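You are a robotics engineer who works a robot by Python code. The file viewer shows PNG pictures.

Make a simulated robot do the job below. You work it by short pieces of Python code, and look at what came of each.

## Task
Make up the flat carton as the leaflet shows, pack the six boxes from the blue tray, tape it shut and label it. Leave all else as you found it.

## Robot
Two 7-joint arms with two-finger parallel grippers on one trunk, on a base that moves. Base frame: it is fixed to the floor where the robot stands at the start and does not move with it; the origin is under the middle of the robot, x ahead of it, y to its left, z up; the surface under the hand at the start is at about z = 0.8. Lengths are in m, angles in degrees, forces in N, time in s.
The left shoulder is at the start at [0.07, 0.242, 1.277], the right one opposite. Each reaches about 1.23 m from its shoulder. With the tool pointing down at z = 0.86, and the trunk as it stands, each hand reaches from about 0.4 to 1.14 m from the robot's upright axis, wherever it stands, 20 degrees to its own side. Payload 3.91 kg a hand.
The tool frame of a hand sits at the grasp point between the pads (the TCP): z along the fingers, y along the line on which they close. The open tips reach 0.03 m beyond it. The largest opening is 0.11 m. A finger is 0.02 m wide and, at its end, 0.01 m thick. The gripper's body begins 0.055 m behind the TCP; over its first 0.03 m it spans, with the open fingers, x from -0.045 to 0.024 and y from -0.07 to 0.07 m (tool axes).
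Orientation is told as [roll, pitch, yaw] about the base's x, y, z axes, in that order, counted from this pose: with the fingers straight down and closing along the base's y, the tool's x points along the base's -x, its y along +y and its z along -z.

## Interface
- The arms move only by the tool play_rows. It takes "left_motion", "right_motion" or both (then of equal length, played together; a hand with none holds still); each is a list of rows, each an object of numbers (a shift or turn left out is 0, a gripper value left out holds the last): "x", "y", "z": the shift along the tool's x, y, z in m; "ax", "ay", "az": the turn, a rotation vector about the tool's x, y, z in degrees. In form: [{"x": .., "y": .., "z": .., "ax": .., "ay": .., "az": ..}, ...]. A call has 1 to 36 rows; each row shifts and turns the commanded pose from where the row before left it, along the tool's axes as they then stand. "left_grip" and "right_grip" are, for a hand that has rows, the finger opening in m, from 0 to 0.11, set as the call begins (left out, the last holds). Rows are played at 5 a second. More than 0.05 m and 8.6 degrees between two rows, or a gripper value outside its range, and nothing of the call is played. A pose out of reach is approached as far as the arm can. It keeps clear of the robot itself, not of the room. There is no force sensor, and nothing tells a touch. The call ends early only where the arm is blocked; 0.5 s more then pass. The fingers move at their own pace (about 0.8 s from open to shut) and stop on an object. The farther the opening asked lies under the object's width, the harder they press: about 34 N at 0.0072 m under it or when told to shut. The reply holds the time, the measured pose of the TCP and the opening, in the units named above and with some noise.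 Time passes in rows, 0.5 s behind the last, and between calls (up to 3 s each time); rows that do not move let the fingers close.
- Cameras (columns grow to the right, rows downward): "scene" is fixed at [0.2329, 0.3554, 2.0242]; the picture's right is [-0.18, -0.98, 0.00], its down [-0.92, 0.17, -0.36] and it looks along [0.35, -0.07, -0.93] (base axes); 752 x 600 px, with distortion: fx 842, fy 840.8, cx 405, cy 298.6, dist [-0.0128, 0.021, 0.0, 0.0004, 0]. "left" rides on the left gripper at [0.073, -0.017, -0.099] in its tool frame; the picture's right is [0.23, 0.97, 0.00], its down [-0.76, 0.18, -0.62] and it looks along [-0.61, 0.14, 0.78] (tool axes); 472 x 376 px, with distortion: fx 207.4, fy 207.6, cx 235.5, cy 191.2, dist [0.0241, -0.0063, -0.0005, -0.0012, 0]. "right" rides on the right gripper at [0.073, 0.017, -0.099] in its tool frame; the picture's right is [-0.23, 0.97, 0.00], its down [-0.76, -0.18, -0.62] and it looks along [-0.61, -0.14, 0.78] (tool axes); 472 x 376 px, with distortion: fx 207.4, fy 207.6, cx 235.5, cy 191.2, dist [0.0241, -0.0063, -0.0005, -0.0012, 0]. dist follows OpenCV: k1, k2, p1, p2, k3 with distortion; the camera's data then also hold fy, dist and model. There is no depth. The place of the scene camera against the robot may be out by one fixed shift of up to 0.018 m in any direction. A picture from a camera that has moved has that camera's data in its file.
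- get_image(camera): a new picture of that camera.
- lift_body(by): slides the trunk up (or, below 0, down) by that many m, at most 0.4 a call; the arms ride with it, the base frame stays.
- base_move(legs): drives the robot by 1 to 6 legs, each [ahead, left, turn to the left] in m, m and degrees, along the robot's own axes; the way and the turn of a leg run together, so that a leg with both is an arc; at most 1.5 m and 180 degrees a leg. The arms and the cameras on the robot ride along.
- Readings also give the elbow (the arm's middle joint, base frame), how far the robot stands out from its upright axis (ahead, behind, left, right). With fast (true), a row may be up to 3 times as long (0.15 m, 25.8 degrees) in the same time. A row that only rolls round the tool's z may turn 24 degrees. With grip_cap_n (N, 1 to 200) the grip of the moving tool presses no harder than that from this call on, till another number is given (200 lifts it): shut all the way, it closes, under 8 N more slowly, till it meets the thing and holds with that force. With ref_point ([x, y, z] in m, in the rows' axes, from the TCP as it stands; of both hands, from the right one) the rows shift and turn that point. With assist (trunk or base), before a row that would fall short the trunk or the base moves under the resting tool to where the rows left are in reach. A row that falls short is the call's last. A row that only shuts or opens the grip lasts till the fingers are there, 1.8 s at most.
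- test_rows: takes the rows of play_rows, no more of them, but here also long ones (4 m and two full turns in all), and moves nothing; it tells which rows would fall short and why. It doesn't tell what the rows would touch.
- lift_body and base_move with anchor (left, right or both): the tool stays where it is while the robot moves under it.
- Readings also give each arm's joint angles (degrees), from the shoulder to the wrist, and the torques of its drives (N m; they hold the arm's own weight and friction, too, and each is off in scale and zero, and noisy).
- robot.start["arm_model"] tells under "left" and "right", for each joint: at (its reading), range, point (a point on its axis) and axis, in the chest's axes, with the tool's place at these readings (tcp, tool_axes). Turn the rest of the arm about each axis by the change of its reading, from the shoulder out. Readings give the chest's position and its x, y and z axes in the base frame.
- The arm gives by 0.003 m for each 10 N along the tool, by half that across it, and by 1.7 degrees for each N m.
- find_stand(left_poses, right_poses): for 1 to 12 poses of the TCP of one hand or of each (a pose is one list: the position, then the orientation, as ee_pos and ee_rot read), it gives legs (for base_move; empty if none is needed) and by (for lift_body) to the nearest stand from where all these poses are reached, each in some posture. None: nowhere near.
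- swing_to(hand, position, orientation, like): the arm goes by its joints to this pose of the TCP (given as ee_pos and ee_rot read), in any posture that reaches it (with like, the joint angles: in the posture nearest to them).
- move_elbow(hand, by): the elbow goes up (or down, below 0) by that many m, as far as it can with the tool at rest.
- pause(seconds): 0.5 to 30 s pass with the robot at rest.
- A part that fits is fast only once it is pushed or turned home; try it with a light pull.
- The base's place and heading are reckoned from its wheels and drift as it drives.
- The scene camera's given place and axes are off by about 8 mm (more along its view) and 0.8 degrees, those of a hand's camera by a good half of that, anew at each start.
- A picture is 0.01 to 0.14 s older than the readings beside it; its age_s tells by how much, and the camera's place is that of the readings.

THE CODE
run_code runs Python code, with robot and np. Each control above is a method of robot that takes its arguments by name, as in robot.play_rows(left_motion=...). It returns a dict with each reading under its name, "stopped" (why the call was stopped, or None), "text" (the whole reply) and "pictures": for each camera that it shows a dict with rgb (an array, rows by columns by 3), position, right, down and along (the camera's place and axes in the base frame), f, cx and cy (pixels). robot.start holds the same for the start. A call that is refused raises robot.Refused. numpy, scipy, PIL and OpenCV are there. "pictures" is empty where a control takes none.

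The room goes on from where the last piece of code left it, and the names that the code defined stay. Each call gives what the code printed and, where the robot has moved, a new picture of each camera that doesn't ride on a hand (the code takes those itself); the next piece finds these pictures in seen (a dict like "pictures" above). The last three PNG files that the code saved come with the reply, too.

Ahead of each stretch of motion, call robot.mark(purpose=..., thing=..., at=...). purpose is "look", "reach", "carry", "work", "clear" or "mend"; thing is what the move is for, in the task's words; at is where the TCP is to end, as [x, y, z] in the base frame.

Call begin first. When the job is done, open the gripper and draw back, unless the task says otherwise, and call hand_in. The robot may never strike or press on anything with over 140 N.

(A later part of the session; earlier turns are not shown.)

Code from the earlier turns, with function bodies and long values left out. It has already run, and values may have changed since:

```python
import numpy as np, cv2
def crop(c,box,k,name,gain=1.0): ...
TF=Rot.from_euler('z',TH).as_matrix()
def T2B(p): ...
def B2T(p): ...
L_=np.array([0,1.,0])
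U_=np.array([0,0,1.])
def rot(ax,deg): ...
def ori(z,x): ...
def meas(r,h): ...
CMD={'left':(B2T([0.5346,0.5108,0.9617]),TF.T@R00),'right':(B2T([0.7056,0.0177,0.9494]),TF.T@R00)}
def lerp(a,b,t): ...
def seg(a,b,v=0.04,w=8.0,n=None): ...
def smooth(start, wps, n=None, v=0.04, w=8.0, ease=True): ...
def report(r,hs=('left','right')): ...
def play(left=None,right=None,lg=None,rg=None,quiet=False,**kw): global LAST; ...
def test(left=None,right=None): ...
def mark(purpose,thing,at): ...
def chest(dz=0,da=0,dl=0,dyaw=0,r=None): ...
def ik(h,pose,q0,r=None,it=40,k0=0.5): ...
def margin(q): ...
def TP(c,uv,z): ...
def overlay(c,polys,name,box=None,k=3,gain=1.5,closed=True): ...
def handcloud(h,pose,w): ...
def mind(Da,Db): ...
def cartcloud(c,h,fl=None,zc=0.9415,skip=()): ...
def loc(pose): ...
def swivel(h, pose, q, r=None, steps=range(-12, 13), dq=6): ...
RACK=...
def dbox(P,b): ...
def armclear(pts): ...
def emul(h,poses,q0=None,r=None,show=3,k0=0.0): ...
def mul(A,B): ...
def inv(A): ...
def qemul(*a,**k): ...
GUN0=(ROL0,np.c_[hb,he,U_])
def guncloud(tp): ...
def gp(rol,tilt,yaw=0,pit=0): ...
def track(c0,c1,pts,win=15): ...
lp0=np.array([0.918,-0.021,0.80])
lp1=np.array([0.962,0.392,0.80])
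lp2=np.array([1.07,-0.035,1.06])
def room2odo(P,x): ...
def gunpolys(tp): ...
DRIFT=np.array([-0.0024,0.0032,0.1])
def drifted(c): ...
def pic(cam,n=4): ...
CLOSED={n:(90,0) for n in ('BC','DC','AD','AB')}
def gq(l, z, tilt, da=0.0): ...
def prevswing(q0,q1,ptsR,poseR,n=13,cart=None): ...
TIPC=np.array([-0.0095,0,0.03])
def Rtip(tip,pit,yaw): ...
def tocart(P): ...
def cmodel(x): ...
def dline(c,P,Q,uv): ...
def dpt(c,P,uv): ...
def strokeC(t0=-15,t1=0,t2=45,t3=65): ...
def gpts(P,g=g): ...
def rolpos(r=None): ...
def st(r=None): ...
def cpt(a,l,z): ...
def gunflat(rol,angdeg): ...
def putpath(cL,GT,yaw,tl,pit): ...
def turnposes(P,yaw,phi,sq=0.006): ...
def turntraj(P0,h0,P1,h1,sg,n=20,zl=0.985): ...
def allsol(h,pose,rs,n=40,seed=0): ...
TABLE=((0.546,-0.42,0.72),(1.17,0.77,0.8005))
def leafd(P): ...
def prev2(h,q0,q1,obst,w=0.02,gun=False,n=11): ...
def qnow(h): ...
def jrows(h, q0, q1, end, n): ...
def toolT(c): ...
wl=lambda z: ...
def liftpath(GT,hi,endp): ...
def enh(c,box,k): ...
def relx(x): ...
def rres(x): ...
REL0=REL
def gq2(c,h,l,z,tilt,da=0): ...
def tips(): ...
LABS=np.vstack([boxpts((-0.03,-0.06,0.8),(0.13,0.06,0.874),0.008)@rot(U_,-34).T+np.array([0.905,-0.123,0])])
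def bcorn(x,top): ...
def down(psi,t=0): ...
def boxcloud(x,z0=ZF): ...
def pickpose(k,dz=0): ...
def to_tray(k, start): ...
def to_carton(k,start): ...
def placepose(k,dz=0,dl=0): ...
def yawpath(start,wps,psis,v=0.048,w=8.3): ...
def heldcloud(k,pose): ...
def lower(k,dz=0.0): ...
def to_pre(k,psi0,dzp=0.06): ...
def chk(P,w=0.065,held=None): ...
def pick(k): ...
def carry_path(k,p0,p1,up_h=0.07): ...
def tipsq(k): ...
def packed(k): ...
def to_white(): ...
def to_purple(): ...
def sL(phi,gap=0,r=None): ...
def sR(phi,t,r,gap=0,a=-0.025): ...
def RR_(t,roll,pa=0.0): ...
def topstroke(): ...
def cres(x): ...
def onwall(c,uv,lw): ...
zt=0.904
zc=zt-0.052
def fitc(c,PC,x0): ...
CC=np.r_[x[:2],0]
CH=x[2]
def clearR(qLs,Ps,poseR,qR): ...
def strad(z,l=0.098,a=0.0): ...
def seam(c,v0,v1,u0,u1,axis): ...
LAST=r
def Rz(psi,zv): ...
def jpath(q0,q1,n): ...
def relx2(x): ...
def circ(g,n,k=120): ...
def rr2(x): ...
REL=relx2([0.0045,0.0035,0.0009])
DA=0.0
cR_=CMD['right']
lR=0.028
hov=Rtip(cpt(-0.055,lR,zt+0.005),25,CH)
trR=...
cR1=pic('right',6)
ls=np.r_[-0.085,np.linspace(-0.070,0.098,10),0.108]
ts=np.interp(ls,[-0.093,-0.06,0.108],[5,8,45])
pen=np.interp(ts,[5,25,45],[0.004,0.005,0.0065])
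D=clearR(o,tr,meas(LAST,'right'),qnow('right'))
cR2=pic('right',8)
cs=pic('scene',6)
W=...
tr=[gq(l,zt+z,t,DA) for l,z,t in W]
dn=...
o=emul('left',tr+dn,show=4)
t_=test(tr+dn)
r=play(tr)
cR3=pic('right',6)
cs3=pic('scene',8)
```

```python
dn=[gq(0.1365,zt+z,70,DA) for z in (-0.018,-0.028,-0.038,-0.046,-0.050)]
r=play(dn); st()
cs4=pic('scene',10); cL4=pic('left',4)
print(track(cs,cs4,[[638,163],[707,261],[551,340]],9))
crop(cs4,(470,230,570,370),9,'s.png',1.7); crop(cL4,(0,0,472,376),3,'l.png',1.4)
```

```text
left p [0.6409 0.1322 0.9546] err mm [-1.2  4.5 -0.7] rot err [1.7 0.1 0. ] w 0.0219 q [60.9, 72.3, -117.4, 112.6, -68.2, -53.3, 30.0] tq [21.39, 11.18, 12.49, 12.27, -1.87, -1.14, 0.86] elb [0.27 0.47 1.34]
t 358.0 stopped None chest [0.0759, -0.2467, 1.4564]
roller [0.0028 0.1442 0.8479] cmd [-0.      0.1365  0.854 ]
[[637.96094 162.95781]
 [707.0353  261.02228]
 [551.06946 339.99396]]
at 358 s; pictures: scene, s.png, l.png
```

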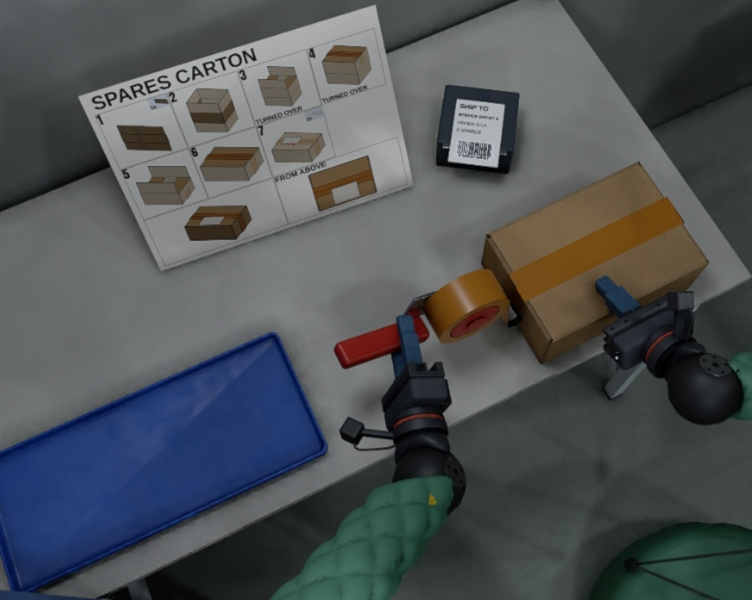

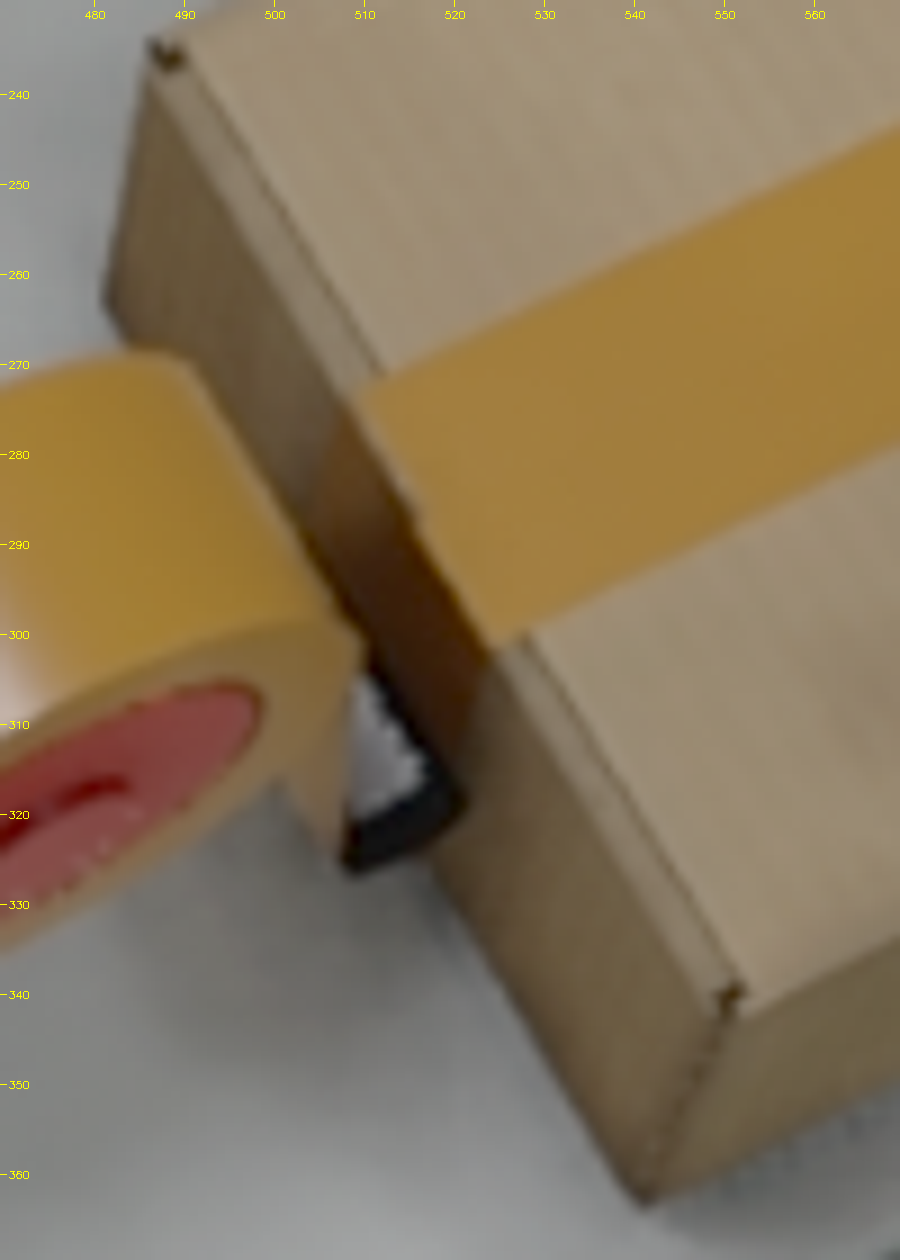

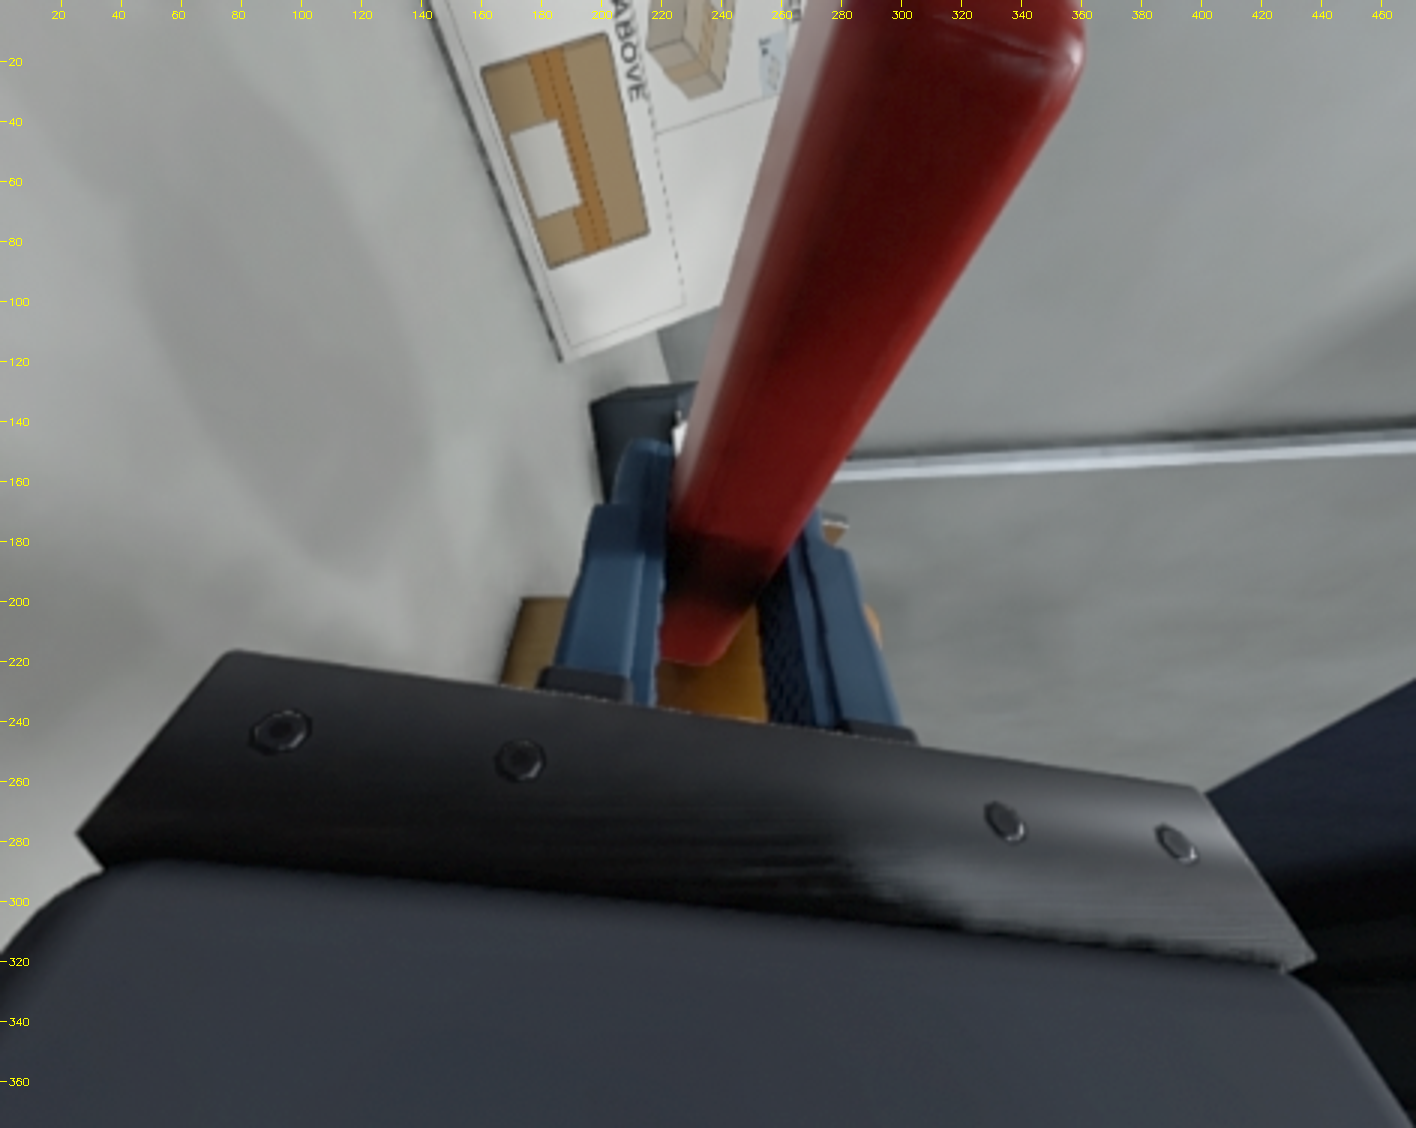

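```python
W=[(0.1375,-0.051,65),(0.138,-0.051,58),(0.1385,-0.052,51),(0.1395,-0.052,44),(0.1405,-0.053,38),(0.1415,-0.053,33),(0.1455,-0.055,30),(0.1535,-0.057,32),(0.1635,-0.057,39),(0.180,-0.052,46)]
tr=[gq(l,zt+z,t,DA) for l,z,t in W]
cart=cartcloud(CC[:2],CH,CLOSED,zc); print([mind({k:v for k,v in guncloud(p).items() if k!='roller'},cart)[0] for p in tr[4:8]])
o=emul('left',tr,show=0); print(clearR(o,tr,meas(LAST,'right'),qnow('right')))
t_=test(tr); assert 'every row' in t_['text']
r=play(tr); st()
cs5=pic('scene',12); cR5=pic('right',6)
print(track(cs,cs5,[[638,163],[707,261],[551,340]],9))
crop(cs5,(440,220,570,380),8,'s.png',1.7); overlay(cR5,gunpolys(meas(LAST,'left'))[:2],'r.png',(0,60,220,260),5,1.3)
```

```text
[(3, 'blade', 'AB'), (4, 'blade', 'AB'), (2, 'blade', 'AB'), (8, 'blade', 'AB')]
left min clearance (np.float64(0.069), 'beam_hi') at 9 min margin 18 max err 0.000
[0.143 0.143 0.139 0.12  0.066]
every row is in reach
left p [0.643  0.1152 1.0195] err mm [0.6 0.7 2.3] rot err [ 0.   0.2 -0.1] w 0.0217 q [69.7, 76.0, -119.1, 122.0, -49.6, -49.2, -6.3] tq [21.99, 11.84, 13.62, 9.0, -1.49, -1.57, 0.15] elb [0.25 0.48 1.38]
t 361.1 stopped None chest [0.0784, -0.2485, 1.4547]
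roller [0.0037 0.1807 0.8542] cmd [-0.     0.18   0.852]
[[638.071   163.09848]
 [707.05786 261.0277 ]
 [551.1442  339.99326]]
at 361 s; pictures: scene, s.png, r.png
```

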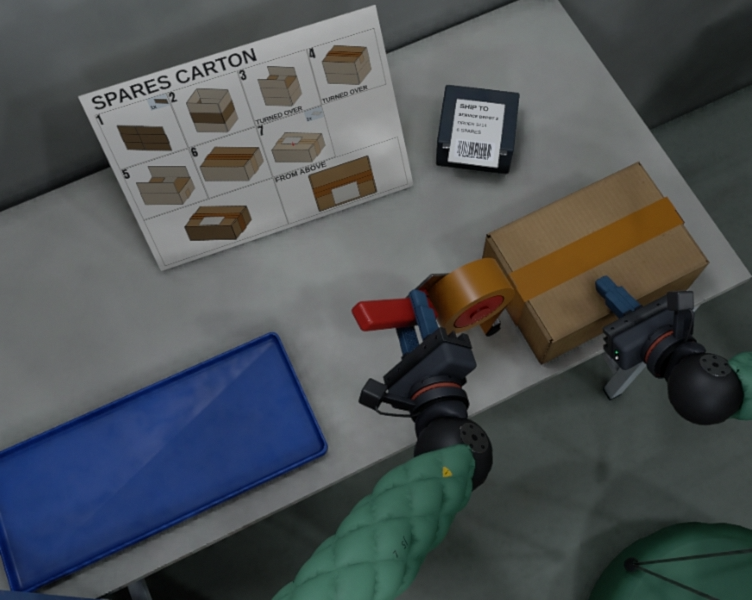

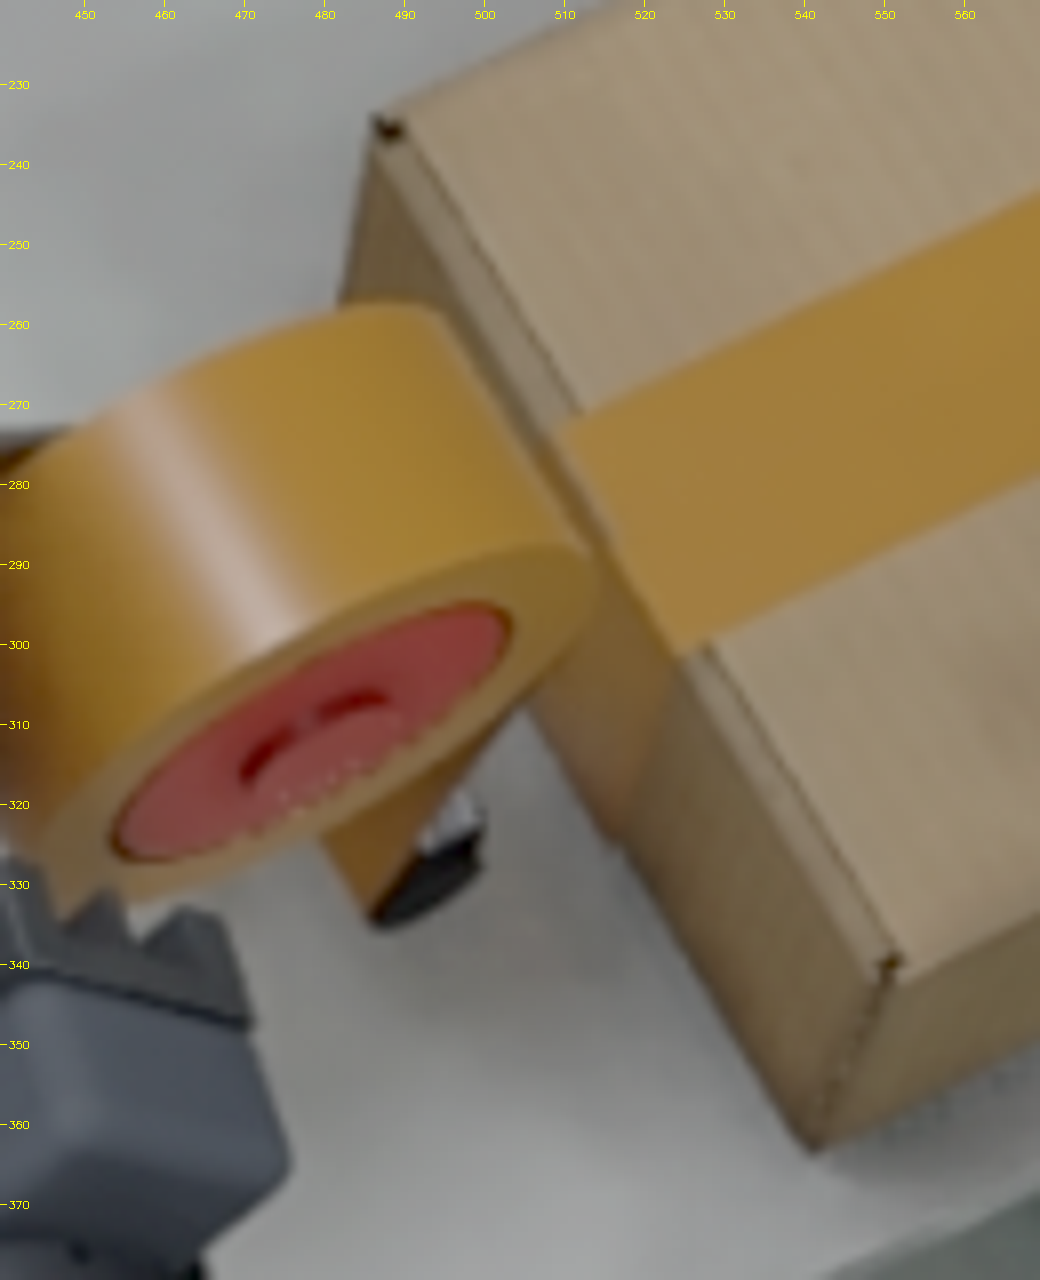

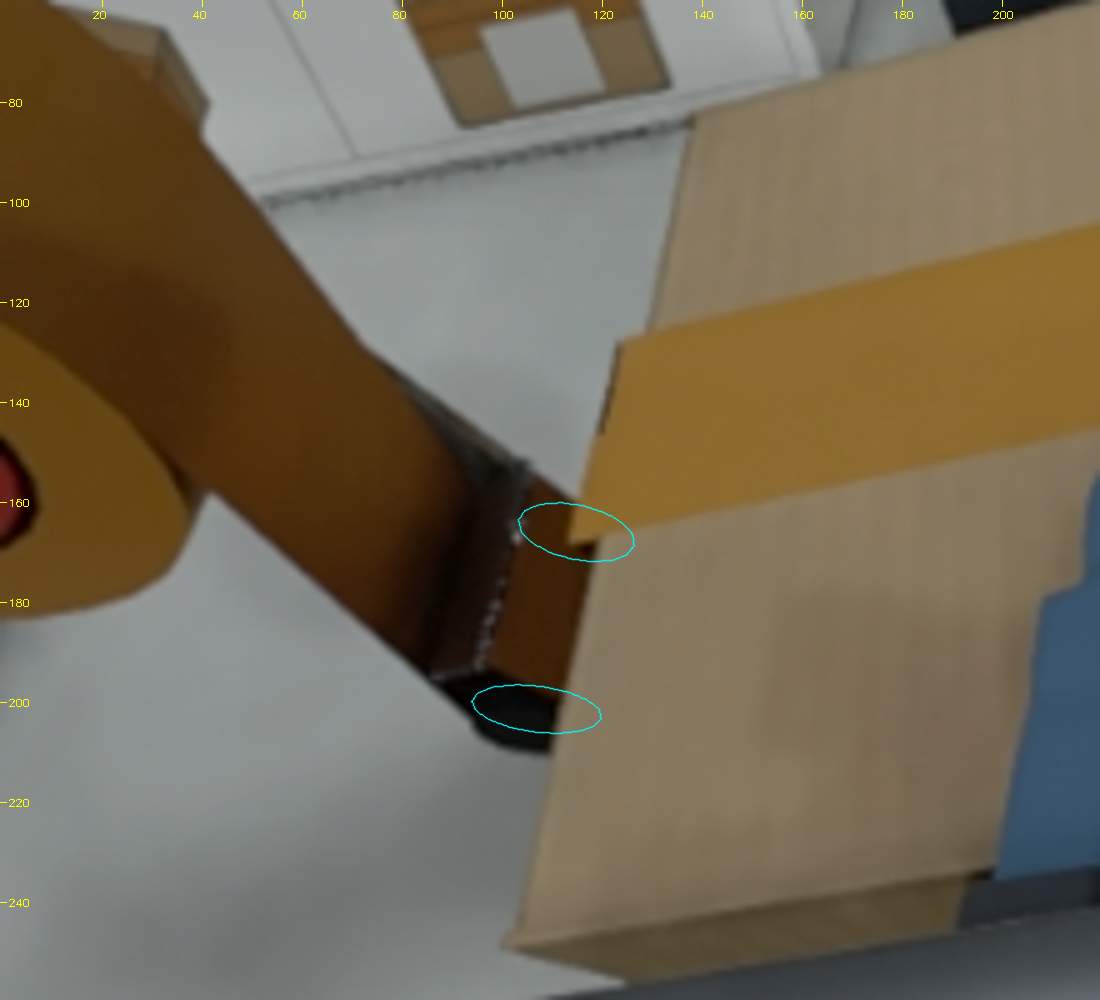

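```python
REL=relx2([0,0,0]) if False else REL
RELg=(np.array([0.0296,0.1990,0.0110]),REL0[1])   # as picked up from the table
GH=(np.r_[room2odo(GUN0[0][None],DRIFT)[0]],GUN0[1]); HOME=mul(GH,RELg); print(HOME[0])
def chestat(c,hd,dz=0):
    cur=B2T(LAST['chest position']); h0=np.degrees(np.arctan2(*(TF.T@np.array(LAST['chest axes'][0]))[[1,0]]))
    Q=rot(U_,hd-h0); return {'chest position':T2B(np.array([c[0],c[1],cur[2]+dz])),'chest axes':(Q@np.array(LAST['chest axes']).T).T}
cur=B2T(LAST['chest position']); h0=np.degrees(np.arctan2(*(TF.T@np.array(LAST['chest axes'][0]))[[1,0]])); print(cur,h0, B2T(np.r_[LAST['robot x, y, heading'][:2],0]))
c0=CMD['left']; print(c0[0],c0[1].round(2))
Pa=(np.array([0.80,0.33,1.02]),HOME[1])
def Rg(tilt,yaw,pit): return gp((0,0,0),tilt,yaw,pit)[1]
best=[]
for y1,p1,t1 in ((25,20,60),(35,30,65),(30,45,70),(20,40,60),(40,45,75),(15,55,70)):
    w1=(np.array([0.66,0.16,1.07]),Rg(t1,y1*0.6,p1*0.4)); w2=(np.array([0.72,0.20,1.06]),Rg(t1+5,y1,p1))
    P=smooth(c0,[w1,w2,Pa],v=0.045,w=8.2); o=qemul('left',P); Q=np.array([x[0] for x in o])
    print((y1,p1,t1),len(P),Q[-1].round(0),'j6max %.0f'%Q[:,5].max(),'m %.0f'%min(margin(q) for q in Q),min(armclear(x[2]) for x in o),'err %.3f'%max(x[1] for x in o),'step',np.abs(np.diff(Q,axis=0)).max().round(0))
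print(Rg(60,0,30)[:,2],Rg(60,0,-30)[:,2],Rg(60,30,0)[:,2],HOME[1][:,2])
```

```text
[0.92828886 0.64347881 0.838     ]
[ 0.00495876 -0.26052681  1.4547    ] -2.9045847399424183 [-0.00237254 -0.26170241  0.        ]
[0.64244866 0.11456258 1.01719781] [[ 0.32  0.02  0.95]
 [ 0.68 -0.7  -0.22]
 [ 0.65  0.72 -0.24]]
(25, 20, 60) 15 [  90.   66. -120.   76.  121.  -57.  -83.] j6max -34 m 20 (np.float64(0.063), 'beam_hi') err 0.000 step 18.0
(35, 30, 65) 16 [  86.   66. -115.   76.  118.  -59.  -82.] j6max -39 m 19 (np.float64(0.065), 'beam_hi') err 0.000 step 18.0
(30, 45, 70) 15 [  88.   66. -117.   76.  119.  -58.  -83.] j6max -37 m 19 (np.float64(0.063), 'beam_hi') err 0.000 step 20.0
(20, 40, 60) 14 [  91.   65. -122.   76.  122.  -57.  -83.] j6max -33 m 20 (np.float64(0.063), 'beam_hi') err 0.000 step 18.0
(40, 45, 75) 17 [  85.   67. -112.   76.  117.  -59.  -82.] j6max -40 m 19 (np.float64(0.065), 'beam_hi') err 0.000 step 18.0
(15, 55, 70) 14 [  92.   65. -124.   76.  123.  -56.  -84.] j6max -30 m 20 (np.float64(0.061), 'beam_hi') err 0.000 step 19.0
[ 0.72797321 -0.28837525 -0.62200862] [ 0.90266187 -0.28837525  0.31943898] [ 0.95950516  0.22098351 -0.17468867] [ 0.03917653 -0.33487552 -0.9414476 ]
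at 361 s; pictures: none, as the robot has not moved
```

```python
w1=(np.array([0.66,0.16,1.07]),Rg(65,21,12)); w2=(np.array([0.72,0.20,1.06]),Rg(70,35,30))
PA=smooth(c0,[w1,w2,Pa],v=0.045,w=8.2); oA=qemul('left',PA); qa=oA[-1][0]
print(min(mind(guncloud(p),cart)[0] for p in PA),min(mind(guncloud(p),handcloud('right',meas(LAST,'right'),0))[0] for p in PA),min(leafd(np.vstack(list(guncloud(p).values()))) for p in PA))
HP=(HOME[0]+np.array([-0.004,-0.004,0.0]),HOME[1])
put=smooth(Pa,[(HP[0]+np.array([-0.05,-0.06,0.12]),HP[1]),(HP[0]+np.array([-0.008,0,0.045]),HP[1]),(HP[0]+U_*0.003,HP[1])],v=0.045)
def leafd2(P):
    # distance to the leaflet as a finite plate
    u=(lp1-lp0)/np.linalg.norm(lp1-lp0); v=(lp2-lp0)-u*((lp2-lp0)@u); Lv=np.linalg.norm(v)+0.02; v/=np.linalg.norm(v); D=P-lp0
    s=np.clip(D@u,0,np.linalg.norm(lp1-lp0)); t=np.clip(D@v,0,Lv); return np.linalg.norm(D-s[:,None]*u-t[:,None]*v,axis=1).min()
print('leaf',[round(leafd2(np.vstack(list(guncloud(p).values()))),3) for p in put])
for c_,hd in (((0.179,-0.196),-15),((0.15,-0.18),-25),((0.20,-0.23),-20)):
    q=qa.copy(); cl=[]
    for t in np.linspace(0,1,7)[1:]:
        rs=chestat(cur[:2]+(np.array(c_)-cur[:2])*t,h0+(hd-h0)*t); q,e,pts=ik('left',Pa,q,rs,it=8,k0=0); cl.append(armclear(pts)[0])
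    print(c_,hd,'after move',q.round(0),pts[3].round(2),min(cl),'shoulder',pts[1].round(2))
    o=emul('left',put,q,rs,show=4)
```

```text
(31, 'roller', 'AB') (125, 'roll', 'body') 0.13585188422571487
leaf [np.float64(0.129), np.float64(0.118), np.float64(0.107), np.float64(0.096), np.float64(0.086), np.float64(0.083), np.float64(0.088), np.float64(0.089), np.float64(0.076), np.float64(0.055), np.float64(0.049)]
(0.179, -0.196) -15 after move [  89.   99. -118.  108.  101.  -53.  -67.] [0.38 0.55 1.44] 0.028 shoulder [0.3  0.02 1.46]
0 [  89.   99. -119.  105.  103.  -53.  -71.] err 0.000 m 28 elb [0.38 0.55 1.44] (np.float64(0.026), 'beam_hi')
4 [  89.   94. -124.   82.  119.  -55.  -94.] err 0.000 m 23 elb [0.43 0.54 1.43] (np.float64(0.005), 'upright')
8 [  74.   76. -132.   48.  155.  -58. -124.] err 0.000 m 9 elb [0.57 0.48 1.39] (np.float64(0.069), 'beam_hi')
10 [  58.   68. -122.   32.  163.  -62. -130.] err 0.002 m 1 elb [0.61 0.44 1.31] (np.float64(0.115), 'upright')
left min clearance (np.float64(0.001), 'beam_hi') at 5 min margin 1 max err 0.002
(0.15, -0.18) -25 after move [  87.  110. -118.  108.  102.  -52.  -69.] [0.38 0.55 1.44] 0.036 shoulder [0.31 0.01 1.46]
0 [  88.  110. -118.  105.  104.  -53.  -72.] err 0.000 m 29 elb [0.39 0.55 1.44] (np.float64(0.034), 'beam_hi')
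4 [  92.  105. -126.   82.  118.  -56.  -95.] err 0.000 m 21 elb [0.43 0.54 1.43] (np.float64(0.01), 'beam_hi')
8 [  73.   83. -140.   47.  163.  -57. -130.] err 0.025 m 1 elb [0.6  0.46 1.4 ] (np.float64(0.097), 'upright')
10 [  37.   75. -102.   31.  163.  -63. -131.] err 0.012 m 1 elb [0.61 0.43 1.31] (np.float64(0.122), 'upright')
left min clearance (np.float64(0.005), 'beam_hi') at 5 min margin 1 max err 0.033
(0.2, -0.23) -20 after move [  87.  110. -118.  108.  102.  -54.  -73.] [0.37 0.51 1.44] 0.062 shoulder [ 0.34 -0.03  1.46]
0 [  88.  109. -118.  105.  104.  -54.  -76.] err 0.000 m 29 elb [0.38 0.51 1.44] (np.float64(0.06), 'beam_hi')
4 [  92.  103. -126.   81.  119.  -57.  -99.] err 0.000 m 21 elb [0.43 0.51 1.43] (np.float64(0.032), 'beam_hi')
8 [  71.   81. -138.   45.  163.  -59. -132.] err 0.018 m 1 elb [0.61 0.44 1.39] (np.float64(0.118), 'beam_hi')
10 [  41.   72. -106.   27.  163.  -66. -134.] err 0.006 m 1 elb [0.63 0.4  1.3 ] (np.float64(0.148), 'upright')
left min clearance (np.float64(0.029), 'beam_hi') at 5 min margin 1 max err 0.021
at 361 s; pictures: none, as the robot has not moved
```

```python
Pa=(np.array([0.80,0.24,1.02]),HOME[1])
w1=(np.array([0.66,0.14,1.07]),Rg(65,21,12)); w2=(np.array([0.72,0.16,1.06]),Rg(70,35,30))
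PA=smooth(c0,[w1,w2,Pa],v=0.045,w=8.2); qa=qemul('left',PA)[-1][0]
print(min(mind(guncloud(p),cart)[0] for p in PA),min(leafd2(np.vstack(list(guncloud(p).values()))) for p in PA),min(mind(guncloud(p),{'lab':LABS})[0] for p in PA))
put=smooth(Pa,[(np.array([0.85,0.50,0.97]),HP[1]),(HP[0]+np.array([-0.010,0,0.045]),HP[1]),(HP[0]+U_*0.003,HP[1])],v=0.045)
print('leaf',min(leafd2(np.vstack(list(guncloud(p).values()))) for p in put),'tray',min(dbox(np.vstack(list(guncloud(p).values())),RACK['tray']).min() for p in put))
sw=swivel('left',Pa,qa,steps=range(-16,17))
for k in (-6,-9,-12,-15):
    if k not in sw: continue
    print('swivel',k,sw[k][0].round(0),sw[k][2][3].round(2))
    for c_,hd in (((0.20,-0.215),-15),((0.20,-0.23),-20),((0.24,-0.25),-10)):
        q=sw[k][0].copy(); cl=[]
        for t in np.linspace(0,1,7)[1:]:
            rs=chestat(cur[:2]+(np.array(c_)-cur[:2])*t,h0+(hd-h0)*t); q,e,pts=ik('left',Pa,q,rs,it=8,k0=0); cl.append(armclear(pts)[0])
        o=qemul('left',put,q,rs)
        print('  ',c_,hd,q.round(0),pts[3].round(2),min(cl),'| put',o[-1][0].round(0),min(armclear(x[2]) for x in o),'m %.0f e %.3f'%(min(margin(x[0]) for x in o),max(x[1] for x in o)))
```

```text
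(23, 'roller', 'AB') 0.12762951233162642 (136, 'roller', 'lab')
leaf 0.04898855886554531 tray 0.07735342921625704
swivel -6 [ 60.  65. -77.  83.  99. -67. -68.] [0.33 0.44 1.34]
   (0.2, -0.215) -15 [ 48.  97. -83. 116.  98. -45. -58.] [0.44 0.53 1.48] 0.04 | put [  43.   70.  -92.   32.  145.  -65. -127.] (np.float64(0.021), 'upright') m 19 e 0.000
   (0.2, -0.23) -20 [ 46. 104. -86. 116. 104. -39. -63.] [0.46 0.5  1.52] 0.06 | put [  40.   72. -104.   27.  163.  -66. -134.] (np.float64(0.047), 'upright') m 1 e 0.001
   (0.24, -0.25) -10 [ 49.  96. -83. 116.  98. -47. -61.] [0.43 0.51 1.47] 0.063 | put [  44.   67.  -87.   29.  138.  -68. -128.] (np.float64(0.034), 'upright') m 26 e 0.000
swivel -9 [ 48.  63. -59.  83.  92. -73. -67.] [0.32 0.43 1.29]
   (0.2, -0.215) -15 [ 28.  98. -65. 116. 100. -42. -58.] [0.45 0.52 1.5 ] 0.038 | put [  33.   70.  -71.   32.  132.  -67. -124.] (np.float64(0.023), 'upright') m 30 e 0.000
   (0.2, -0.23) -20 [ 26. 105. -70. 116. 109. -34. -65.] [0.49 0.48 1.55] 0.067 | put [  32.   72.  -86.   27.  152.  -67. -131.] (np.float64(0.054), 'upright') m 12 e 0.000
   (0.24, -0.25) -10 [ 29.  96. -65. 116.  99. -45. -61.] [0.44 0.51 1.49] 0.059 | put [  36.   66.  -67.   29.  124.  -71. -126.] (np.float64(0.034), 'beam_hi') m 27 e 0.000
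swivel -12 [ 37.  59. -41.  83.  84. -80. -68.] [0.31 0.41 1.23]
   (0.2, -0.215) -15 [  4. 100. -44. 116. 104. -37. -60.] [0.48 0.51 1.53] 0.041 | put [  25.   68.  -50.   32.  117.  -71. -122.] (np.float64(0.024), 'upright') m 30 e 0.000
   (0.2, -0.23) -20 [  3. 108. -54. 116. 118. -27. -71.] [0.53 0.46 1.6 ] 0.063 | put [  24.   72.  -68.   27.  140.  -68. -129.] (np.float64(0.061), 'upright') m 18 e 0.000
   (0.24, -0.25) -10 [  5.  99. -43. 116. 103. -40. -62.] [0.46 0.5  1.51] 0.054 | put [  29.   64.  -45.   29.  108.  -74. -124.] (np.float64(0.033), 'beam_hi') m 27 e 0.000
swivel -15 [ 29.  51. -23.  83.  74. -90. -69.] [0.3  0.38 1.17]
   (0.2, -0.215) -15 [-45.  69.  27. 116.  85. -68. -57.] [0.35 0.52 1.3 ] 0.034 | put [  16.   62.  -14.   32.   90.  -78. -120.] (np.float64(0.014), 'upright') m 20 e 0.000
   (0.2, -0.23) -20 [-52.  60.  38. 116.  83. -72. -60.] [0.33 0.49 1.28] 0.059 | put [   8.   63.   -6.   27.   92.  -79. -124.] (np.float64(0.034), 'upright') m 13 e 0.000
   (0.24, -0.25) -10 [-44.  72.  25. 116.  86. -67. -60.] [0.35 0.5  1.32] 0.053 | put [  24.   60.  -20.   29.   87.  -80. -123.] (np.float64(0.029), 'upright') m 21 e 0.000
at 361 s; pictures: none, as the robot has not moved
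```

```python
DB=np.array([0.225,0.015,0]); rs=chest(0,DB[0],DB[1])
Ha=(HP[0]+np.array([-0.035,-0.14,0.10]),HP[1]); Hb=(Ha[0]-DB,HP[1])
put=smooth(Ha,[(HP[0]+np.array([-0.008,0,0.05]),HP[1]),(HP[0]+U_*0.003,HP[1])],v=0.04)
q0=qnow('left'); sw0=swivel('left',c0,q0,steps=range(-16,17))
for k in (0,-6,-9,-12):
  for y1,p1 in ((35,30),(25,45)):
    w1=(np.array([0.66,0.17,1.06]),Rg(65,y1*0.6,p1*0.4)); w2=(np.array([0.70,0.26,1.04]),Rg(72,y1,p1))
    PA=smooth(c0,[w1,w2,Hb],v=0.045,w=8.2); o=qemul('left',PA,sw0[k][0]); Q=np.array([x[0] for x in o]); qb=Q[-1]
    ride=min(armclear(o[-1][2]+DB*t)[0] for t in np.linspace(0,1,8)); o2=qemul('left',put,qb,rs)
    print(k,sw0[k][2][3].round(2),(y1,p1),len(PA),qb.round(0),o[-1][2][3].round(2),'j6max %.0f m %.0f'%(Q[:,5].max(),min(margin(q) for q in Q)),min(armclear(x[2]) for x in o)[0],'ride',ride,'| put',o2[-1][0].round(0),min(armclear(x[2]) for x in o2),'m %.0f e %.3f'%(min(margin(x[0]) for x in o2),max(x[1] for x in o2)))
print('leaf',min(leafd2(np.vstack(list(guncloud(p).values()))) for p in [Ha]+put))
def pressR(a,l,z,t=30): 
    R=ori([0,np.sin(np.radians(t)),-np.cos(np.radians(t))],L_); return loc((np.array([a,l,z])-R@TIPC,R))
cR_=CMD['right']; Rlook=pressR(-0.046,-0.215,0.925,40)
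prl=smooth(cR_,[(cR_[0]+np.array([0,-0.005,0.03]),cR_[1]),(np.array([0.60,-0.30,0.975]),lerp(cR_,Rlook,0.6)[1]),Rlook],v=0.045,w=8); o=emul('right',prl,show=3); qRl=o[-1][0]
print([mind(handcloud('right',p,0),cart)[0][0] for p in prl])
q=qRl.copy()
for t in np.linspace(0,1,6)[1:]: q,e,pts=ik('right',Rlook,q,chest(0,DB[0]*t,DB[1]*t),it=8,k0=0)
print(q.round(0),e,pts[3].round(2)); o=emul('right',seg(Rlook,pressR(-0.046,0.05,0.904)),q,rs,show=2)
```

```text
0 [0.25 0.48 1.38] (35, 30) 16 [  81.   76. -120.   72.  125.  -55. -101.] [0.26 0.48 1.41] j6max -29 m 20 0.032 ride 0.032 | put [  58.   54. -113.   19.  151.  -70. -131.] (np.float64(0.047), 'beam_hi') m 13 e 0.000
0 [0.25 0.48 1.38] (25, 45) 15 [  84.   76. -124.   72.  127.  -54. -102.] [0.26 0.48 1.42] j6max -29 m 21 0.032 ride 0.032 | put [  59.   54. -116.   19.  153.  -70. -131.] (np.float64(0.048), 'beam_hi') m 11 e 0.000
-6 [0.2  0.49 1.33] (35, 30) 16 [ 52.  78. -81.  72. 114. -61. -97.] [0.23 0.49 1.37] j6max -32 m 20 0.029 ride 0.029 | put [  50.   55.  -79.   19.  122.  -74. -127.] (np.float64(0.038), 'upright') m 17 e 0.000
-6 [0.2  0.49 1.33] (25, 45) 15 [ 54.  78. -85.  72. 115. -60. -97.] [0.23 0.49 1.37] j6max -33 m 21 0.029 ride 0.029 | put [  51.   55.  -82.   19.  124.  -73. -128.] (np.float64(0.038), 'upright') m 17 e 0.000
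-9 [0.18 0.49 1.31] (35, 30) 16 [ 38.  77. -64.  72. 109. -64. -95.] [0.21 0.49 1.34] j6max -34 m 20 0.029 ride 0.029 | put [  47.   54.  -63.   19.  108.  -76. -126.] (np.float64(0.038), 'upright') m 17 e 0.000
-9 [0.18 0.49 1.31] (25, 45) 15 [ 41.  77. -67.  72. 110. -63. -96.] [0.22 0.49 1.35] j6max -34 m 21 0.029 ride 0.029 | put [  47.   54.  -66.   19.  111.  -75. -127.] (np.float64(0.038), 'upright') m 17 e 0.000
-12 [0.15 0.48 1.28] (35, 30) 16 [ 27.  75. -48.  72. 104. -67. -94.] [0.2  0.48 1.32] j6max -35 m 20 0.029 ride 0.029 | put [  44.   53.  -49.   19.   97.  -78. -126.] (np.float64(0.04), 'upright') m 17 e 0.000
-12 [0.15 0.48 1.28] (25, 45) 15 [ 30.  75. -53.  72. 105. -66. -94.] [0.21 0.48 1.32] j6max -36 m 21 0.029 ride 0.029 | put [  45.   53.  -53.   19.  100.  -77. -126.] (np.float64(0.039), 'upright') m 17 e 0.000
leaf 0.033147006710841545
0 [  19.   16.  -69.  111.  -36.  -76. -110.] err 0.000 m 33 elb [ 0.23 -0.64  0.96] (np.float64(0.209), 'table')
3 [  26.   29.  -71.  118.  -15.  -62. -123.] err 0.000 m 26 elb [ 0.27 -0.75  1.02] (np.float64(0.226), 'table')
6 [  38.   40.  -78.  120.   10.  -47. -140.] err 0.000 m 24 elb [ 0.31 -0.85  1.12] (np.float64(0.238), 'table')
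9 [  59.   48.  -96.  117.   44.  -29. -167.] err 0.000 m 5 elb [ 0.37 -0.9   1.25] (np.float64(0.249), 'table')
12 [ 104.   27. -146.  111.   51.   12. -159.] err 0.153 m 1 elb [ 0.52 -0.76  1.55] (np.float64(0.31), 'table')
13 [ 105.   27. -146.  109.   36.   14. -147.] err 0.163 m 1 elb [ 0.52 -0.76  1.55] (np.float64(0.315), 'table')
right min clearance (np.float64(0.209), 'table') at 0 min margin 1 max err 0.163
[18, 27, 30, 33, 35, 38, 41, 43, 41, 37, 43, 56, 70, 78]
[  93.   47. -146.  131.   24.  -10. -154.] 0.0461809982208708 [ 0.64 -0.9   1.45]
0 [  89.   44. -144.  132.   25.  -15. -152.] err 0.000 m 3 elb [ 0.66 -0.87  1.42] (np.float64(0.256), 'table')
2 [  84.   36. -137.  131.   27.  -25. -148.] err 0.000 m 10 elb [ 0.71 -0.81  1.38] (np.float64(0.247), 'table')
4 [  81.   26. -132.  128.   30.  -32. -144.] err 0.000 m 15 elb [ 0.75 -0.73  1.36] (np.float64(0.247), 'table')
6 [  80.   16. -129.  124.   35.  -38. -141.] err 0.000 m 18 elb [ 0.79 -0.64  1.34] (np.float64(0.246), 'table')
right min clearance (np.float64(0.246), 'table') at 6 min margin 3 max err 0.000
at 361 s; pictures: none, as the robot has not moved
```

```python
DB=np.array([0.235,0.015,0]); rs=chest(0,DB[0],DB[1])
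Ha=(HP[0]+np.array([-0.05,-0.185,0.10]),HP[1]); Hb=(Ha[0]-DB,HP[1])
put=smooth(Ha,[(HP[0]+np.array([-0.035,-0.06,0.075]),HP[1]),(HP[0]+np.array([-0.004,0,0.04]),HP[1]),(HP[0]+U_*0.003,HP[1])],v=0.04)
w1=(np.array([0.66,0.17,1.06]),Rg(65,21,12)); w2=(np.array([0.69,0.26,1.04]),Rg(72,35,30))
PA=smooth(c0,[w1,w2,Hb],v=0.045,w=8.2); o=emul('left',PA,show=0); qb=o[-1][0]; print(qb.round(0),'ride',min(armclear(o[-1][2]+DB*t)[0] for t in np.linspace(0,1,8)))
o2=emul('left',put,qb,rs,show=0); print(o2[-1][0].round(0))
G_=lambda p:np.vstack(list(guncloud(p).values()))
print('leaf %.3f'%min(leafd2(G_(p)) for p in [Ha]+put),'cart',min(mind(guncloud(p),cart)[0] for p in PA),'tray %.3f'%min(dbox(G_(p),RACK['tray']).min() for p in PA+put),'upright %.3f'%min(dbox(np.vstack([G_(p)]+list(handcloud('left',p,0.022).values())),RACK['upright']).min() for p in PA))
Rlook=Rtip(cpt(-0.04,-0.225,0.925),35,CH)
prl=smooth(cR_,[(cR_[0]+np.array([0,-0.005,0.03]),cR_[1]),(cpt(-0.07,-0.13,0.965),lerp(cR_,Rlook,0.6)[1]),Rlook],v=0.045,w=8); oR=emul('right',prl,show=0); qRl=oR[-1][0]; print(qRl.round(0),[mind(handcloud('right',p,0),cart)[0][0] for p in prl])
q=qRl.copy()
for t in np.linspace(0,1,6)[1:]: q,e,pts=ik('right',Rlook,q,chest(0,DB[0]*t,DB[1]*t),it=8,k0=0)
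print('R after base move',q.round(0),round(e,4),pts[3].round(2))
t_=test(PA,prl); assert 'every row' in t_['text'] and min(armclear(x[2])[0] for x in o)>0.04
mark('carry','tape gun (back to its place)',HP[0])
r=play(PA,prl)
cR6=pic('right',8); cs6=pic('scene',8)
crop(cR6,(0,0,472,376),3,'r.png',1.5); crop(cs6,(460,140,730,380),5,'s.png',1.4)
```

```text
left min clearance (np.float64(0.06), 'beam_hi') at 14 min margin 20 max err 0.000
[  81.   79. -119.   81.  120.  -52.  -94.] ride 0.045
left min clearance (np.float64(0.041), 'beam_hi') at 1 min margin 15 max err 0.000
[  59.   57. -113.   25.  149.  -68. -130.]
leaf 0.038 cart (35, 'roller', 'AB') tray 0.050 upright 0.074
right min clearance (np.float64(0.207), 'table') at 0 min margin 22 max err 0.000
[  18.   40.  -59.  122.  -13.  -68. -112.] [16, 28, 31, 35, 36, 45, 69, 73]
R after base move [  -1.   50.  -65.  139.  -35.  -75. -103.] 0.0 [ 0.28 -0.89  1.08]
every row is in reach
left p [0.6395 0.4408 0.9372] err mm [ 0.2  1.3 -0.8] rot err [ 0.1 -0.2 -0.2] w 0.0217 q [76.6, 80.7, -113.1, 82.8, 117.2, -51.9, -93.0] tq [23.83, 11.69, 15.41, -0.08, 0.19, -0.48, -0.17] elb [0.22 0.49 1.42]
right p [ 0.6081 -0.4133  0.9511] err mm [ 1.2 -0.   1.1] rot err [-0.1  0.1  0.1] w 0.0 q [18.0, 41.2, -59.1, 122.8, -14.2, -68.3, -111.3] tq [21.64, 11.27, 10.13, 16.37, -0.87, 0.51, 0.27] elb [ 0.19 -0.85  1.06]
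t 364.8 stopped None chest [0.0792, -0.2471, 1.459]
at 365 s; pictures: scene, r.png, s.png
```

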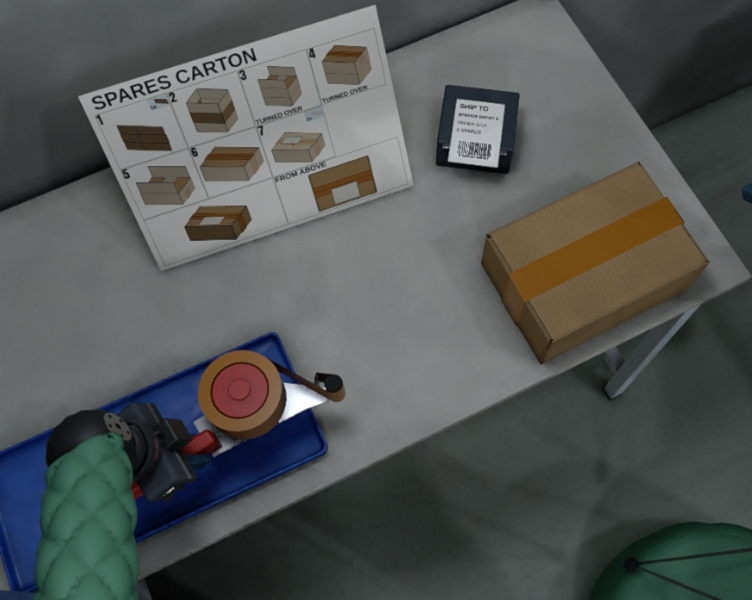

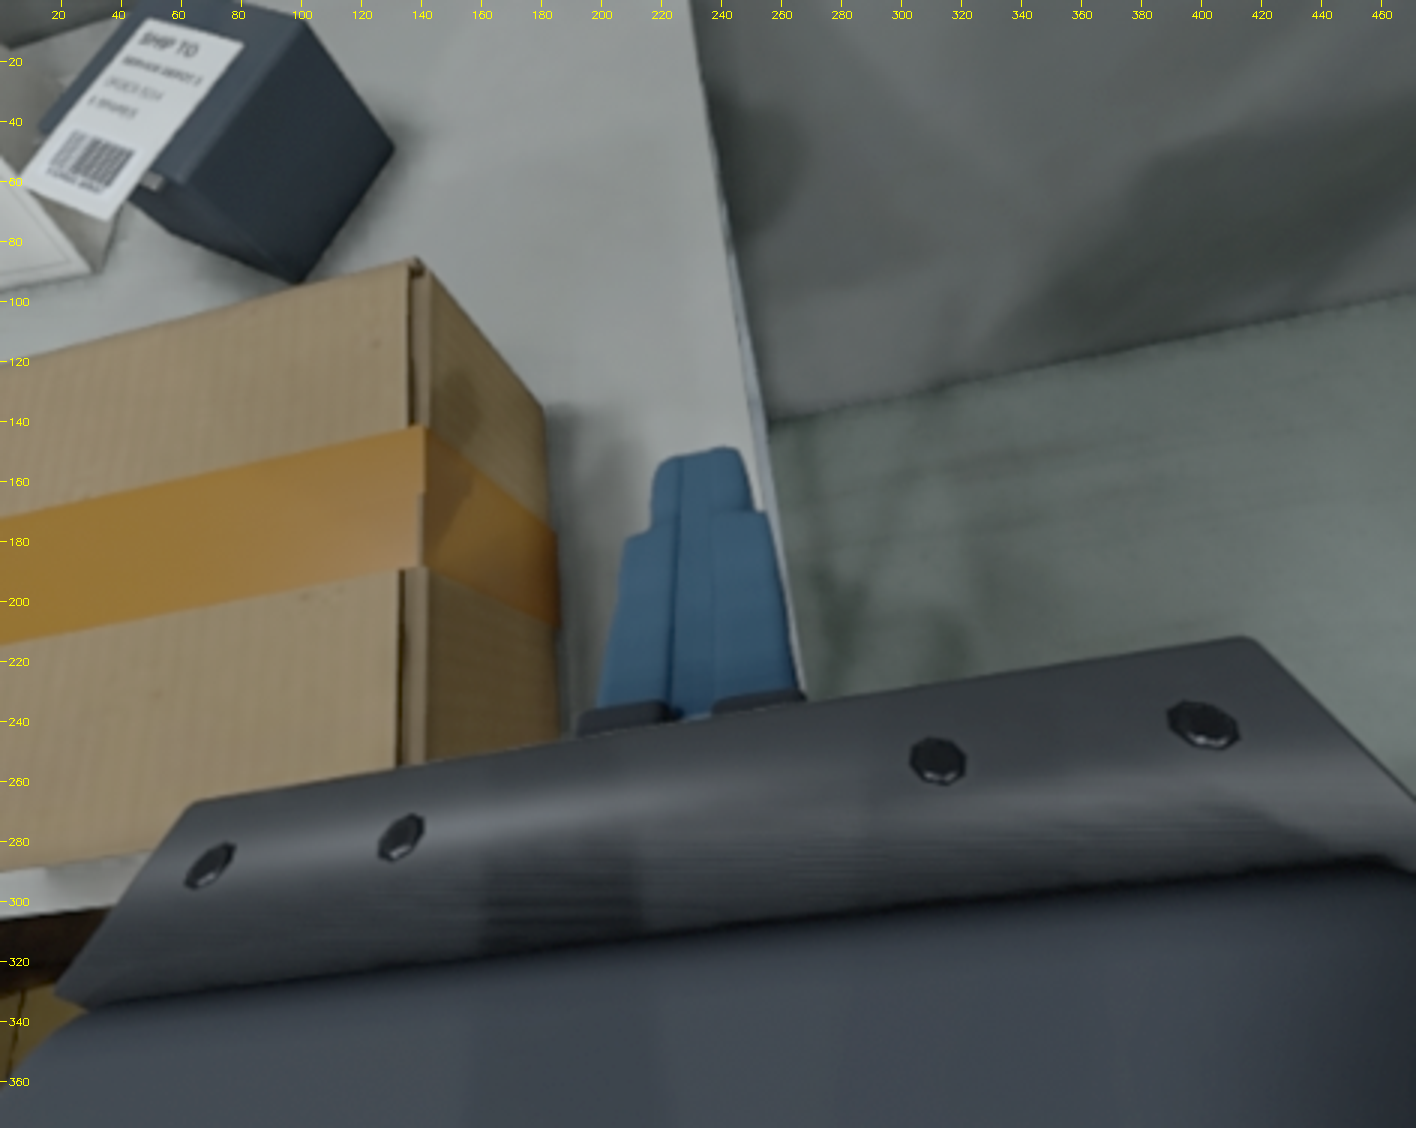

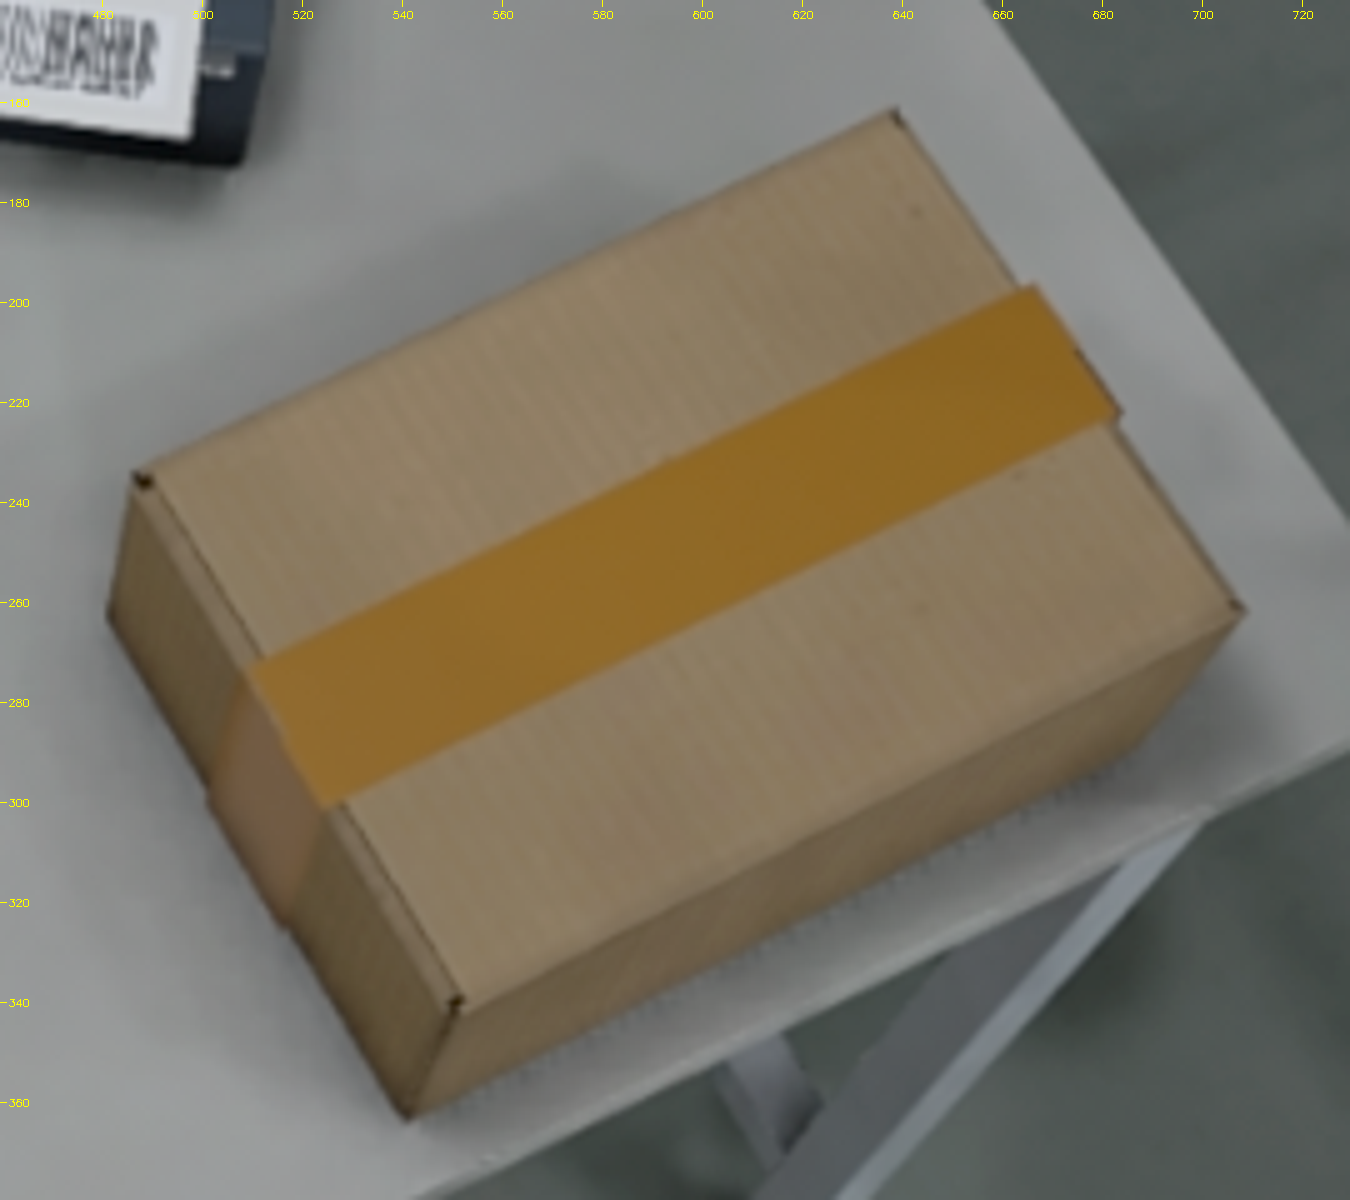

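```python
crop(cs6,(560,280,752,600),4,'s.png',1.8)
bc=B2T(np.r_[LAST['robot x, y, heading'][:2],0]); print(bc)
E=np.array([[591,598],[603,570],[625,546],[660,527],[700,522],[745,527.]])
for z in (0.0,0.1,0.2,0.3,0.4):
    P=TP(cs6,E,z); print(z,np.linalg.norm(P[:,:2]-bc[:2],axis=1).round(3),P[:,0].max().round(3))
print('leg foot',TP(cs6,np.array([[612,398.],[605,390]]),0.0).round(3))
```

```text
[-0.00237254 -0.26170241  0.        ]
0.0 [0.249 0.256 0.262 0.271 0.281 0.303] 0.259
0.1 [0.266 0.27  0.269 0.268 0.267 0.277] 0.263
0.2 [0.284 0.284 0.278 0.269 0.257 0.254] 0.266
0.3 [0.302 0.299 0.289 0.273 0.251 0.237] 0.27
0.4 [0.32  0.316 0.303 0.28  0.251 0.225] 0.273
leg foot [[ 0.57  -0.394  0.   ]
 [ 0.595 -0.389  0.   ]]
at 365 s; pictures: s.png
```

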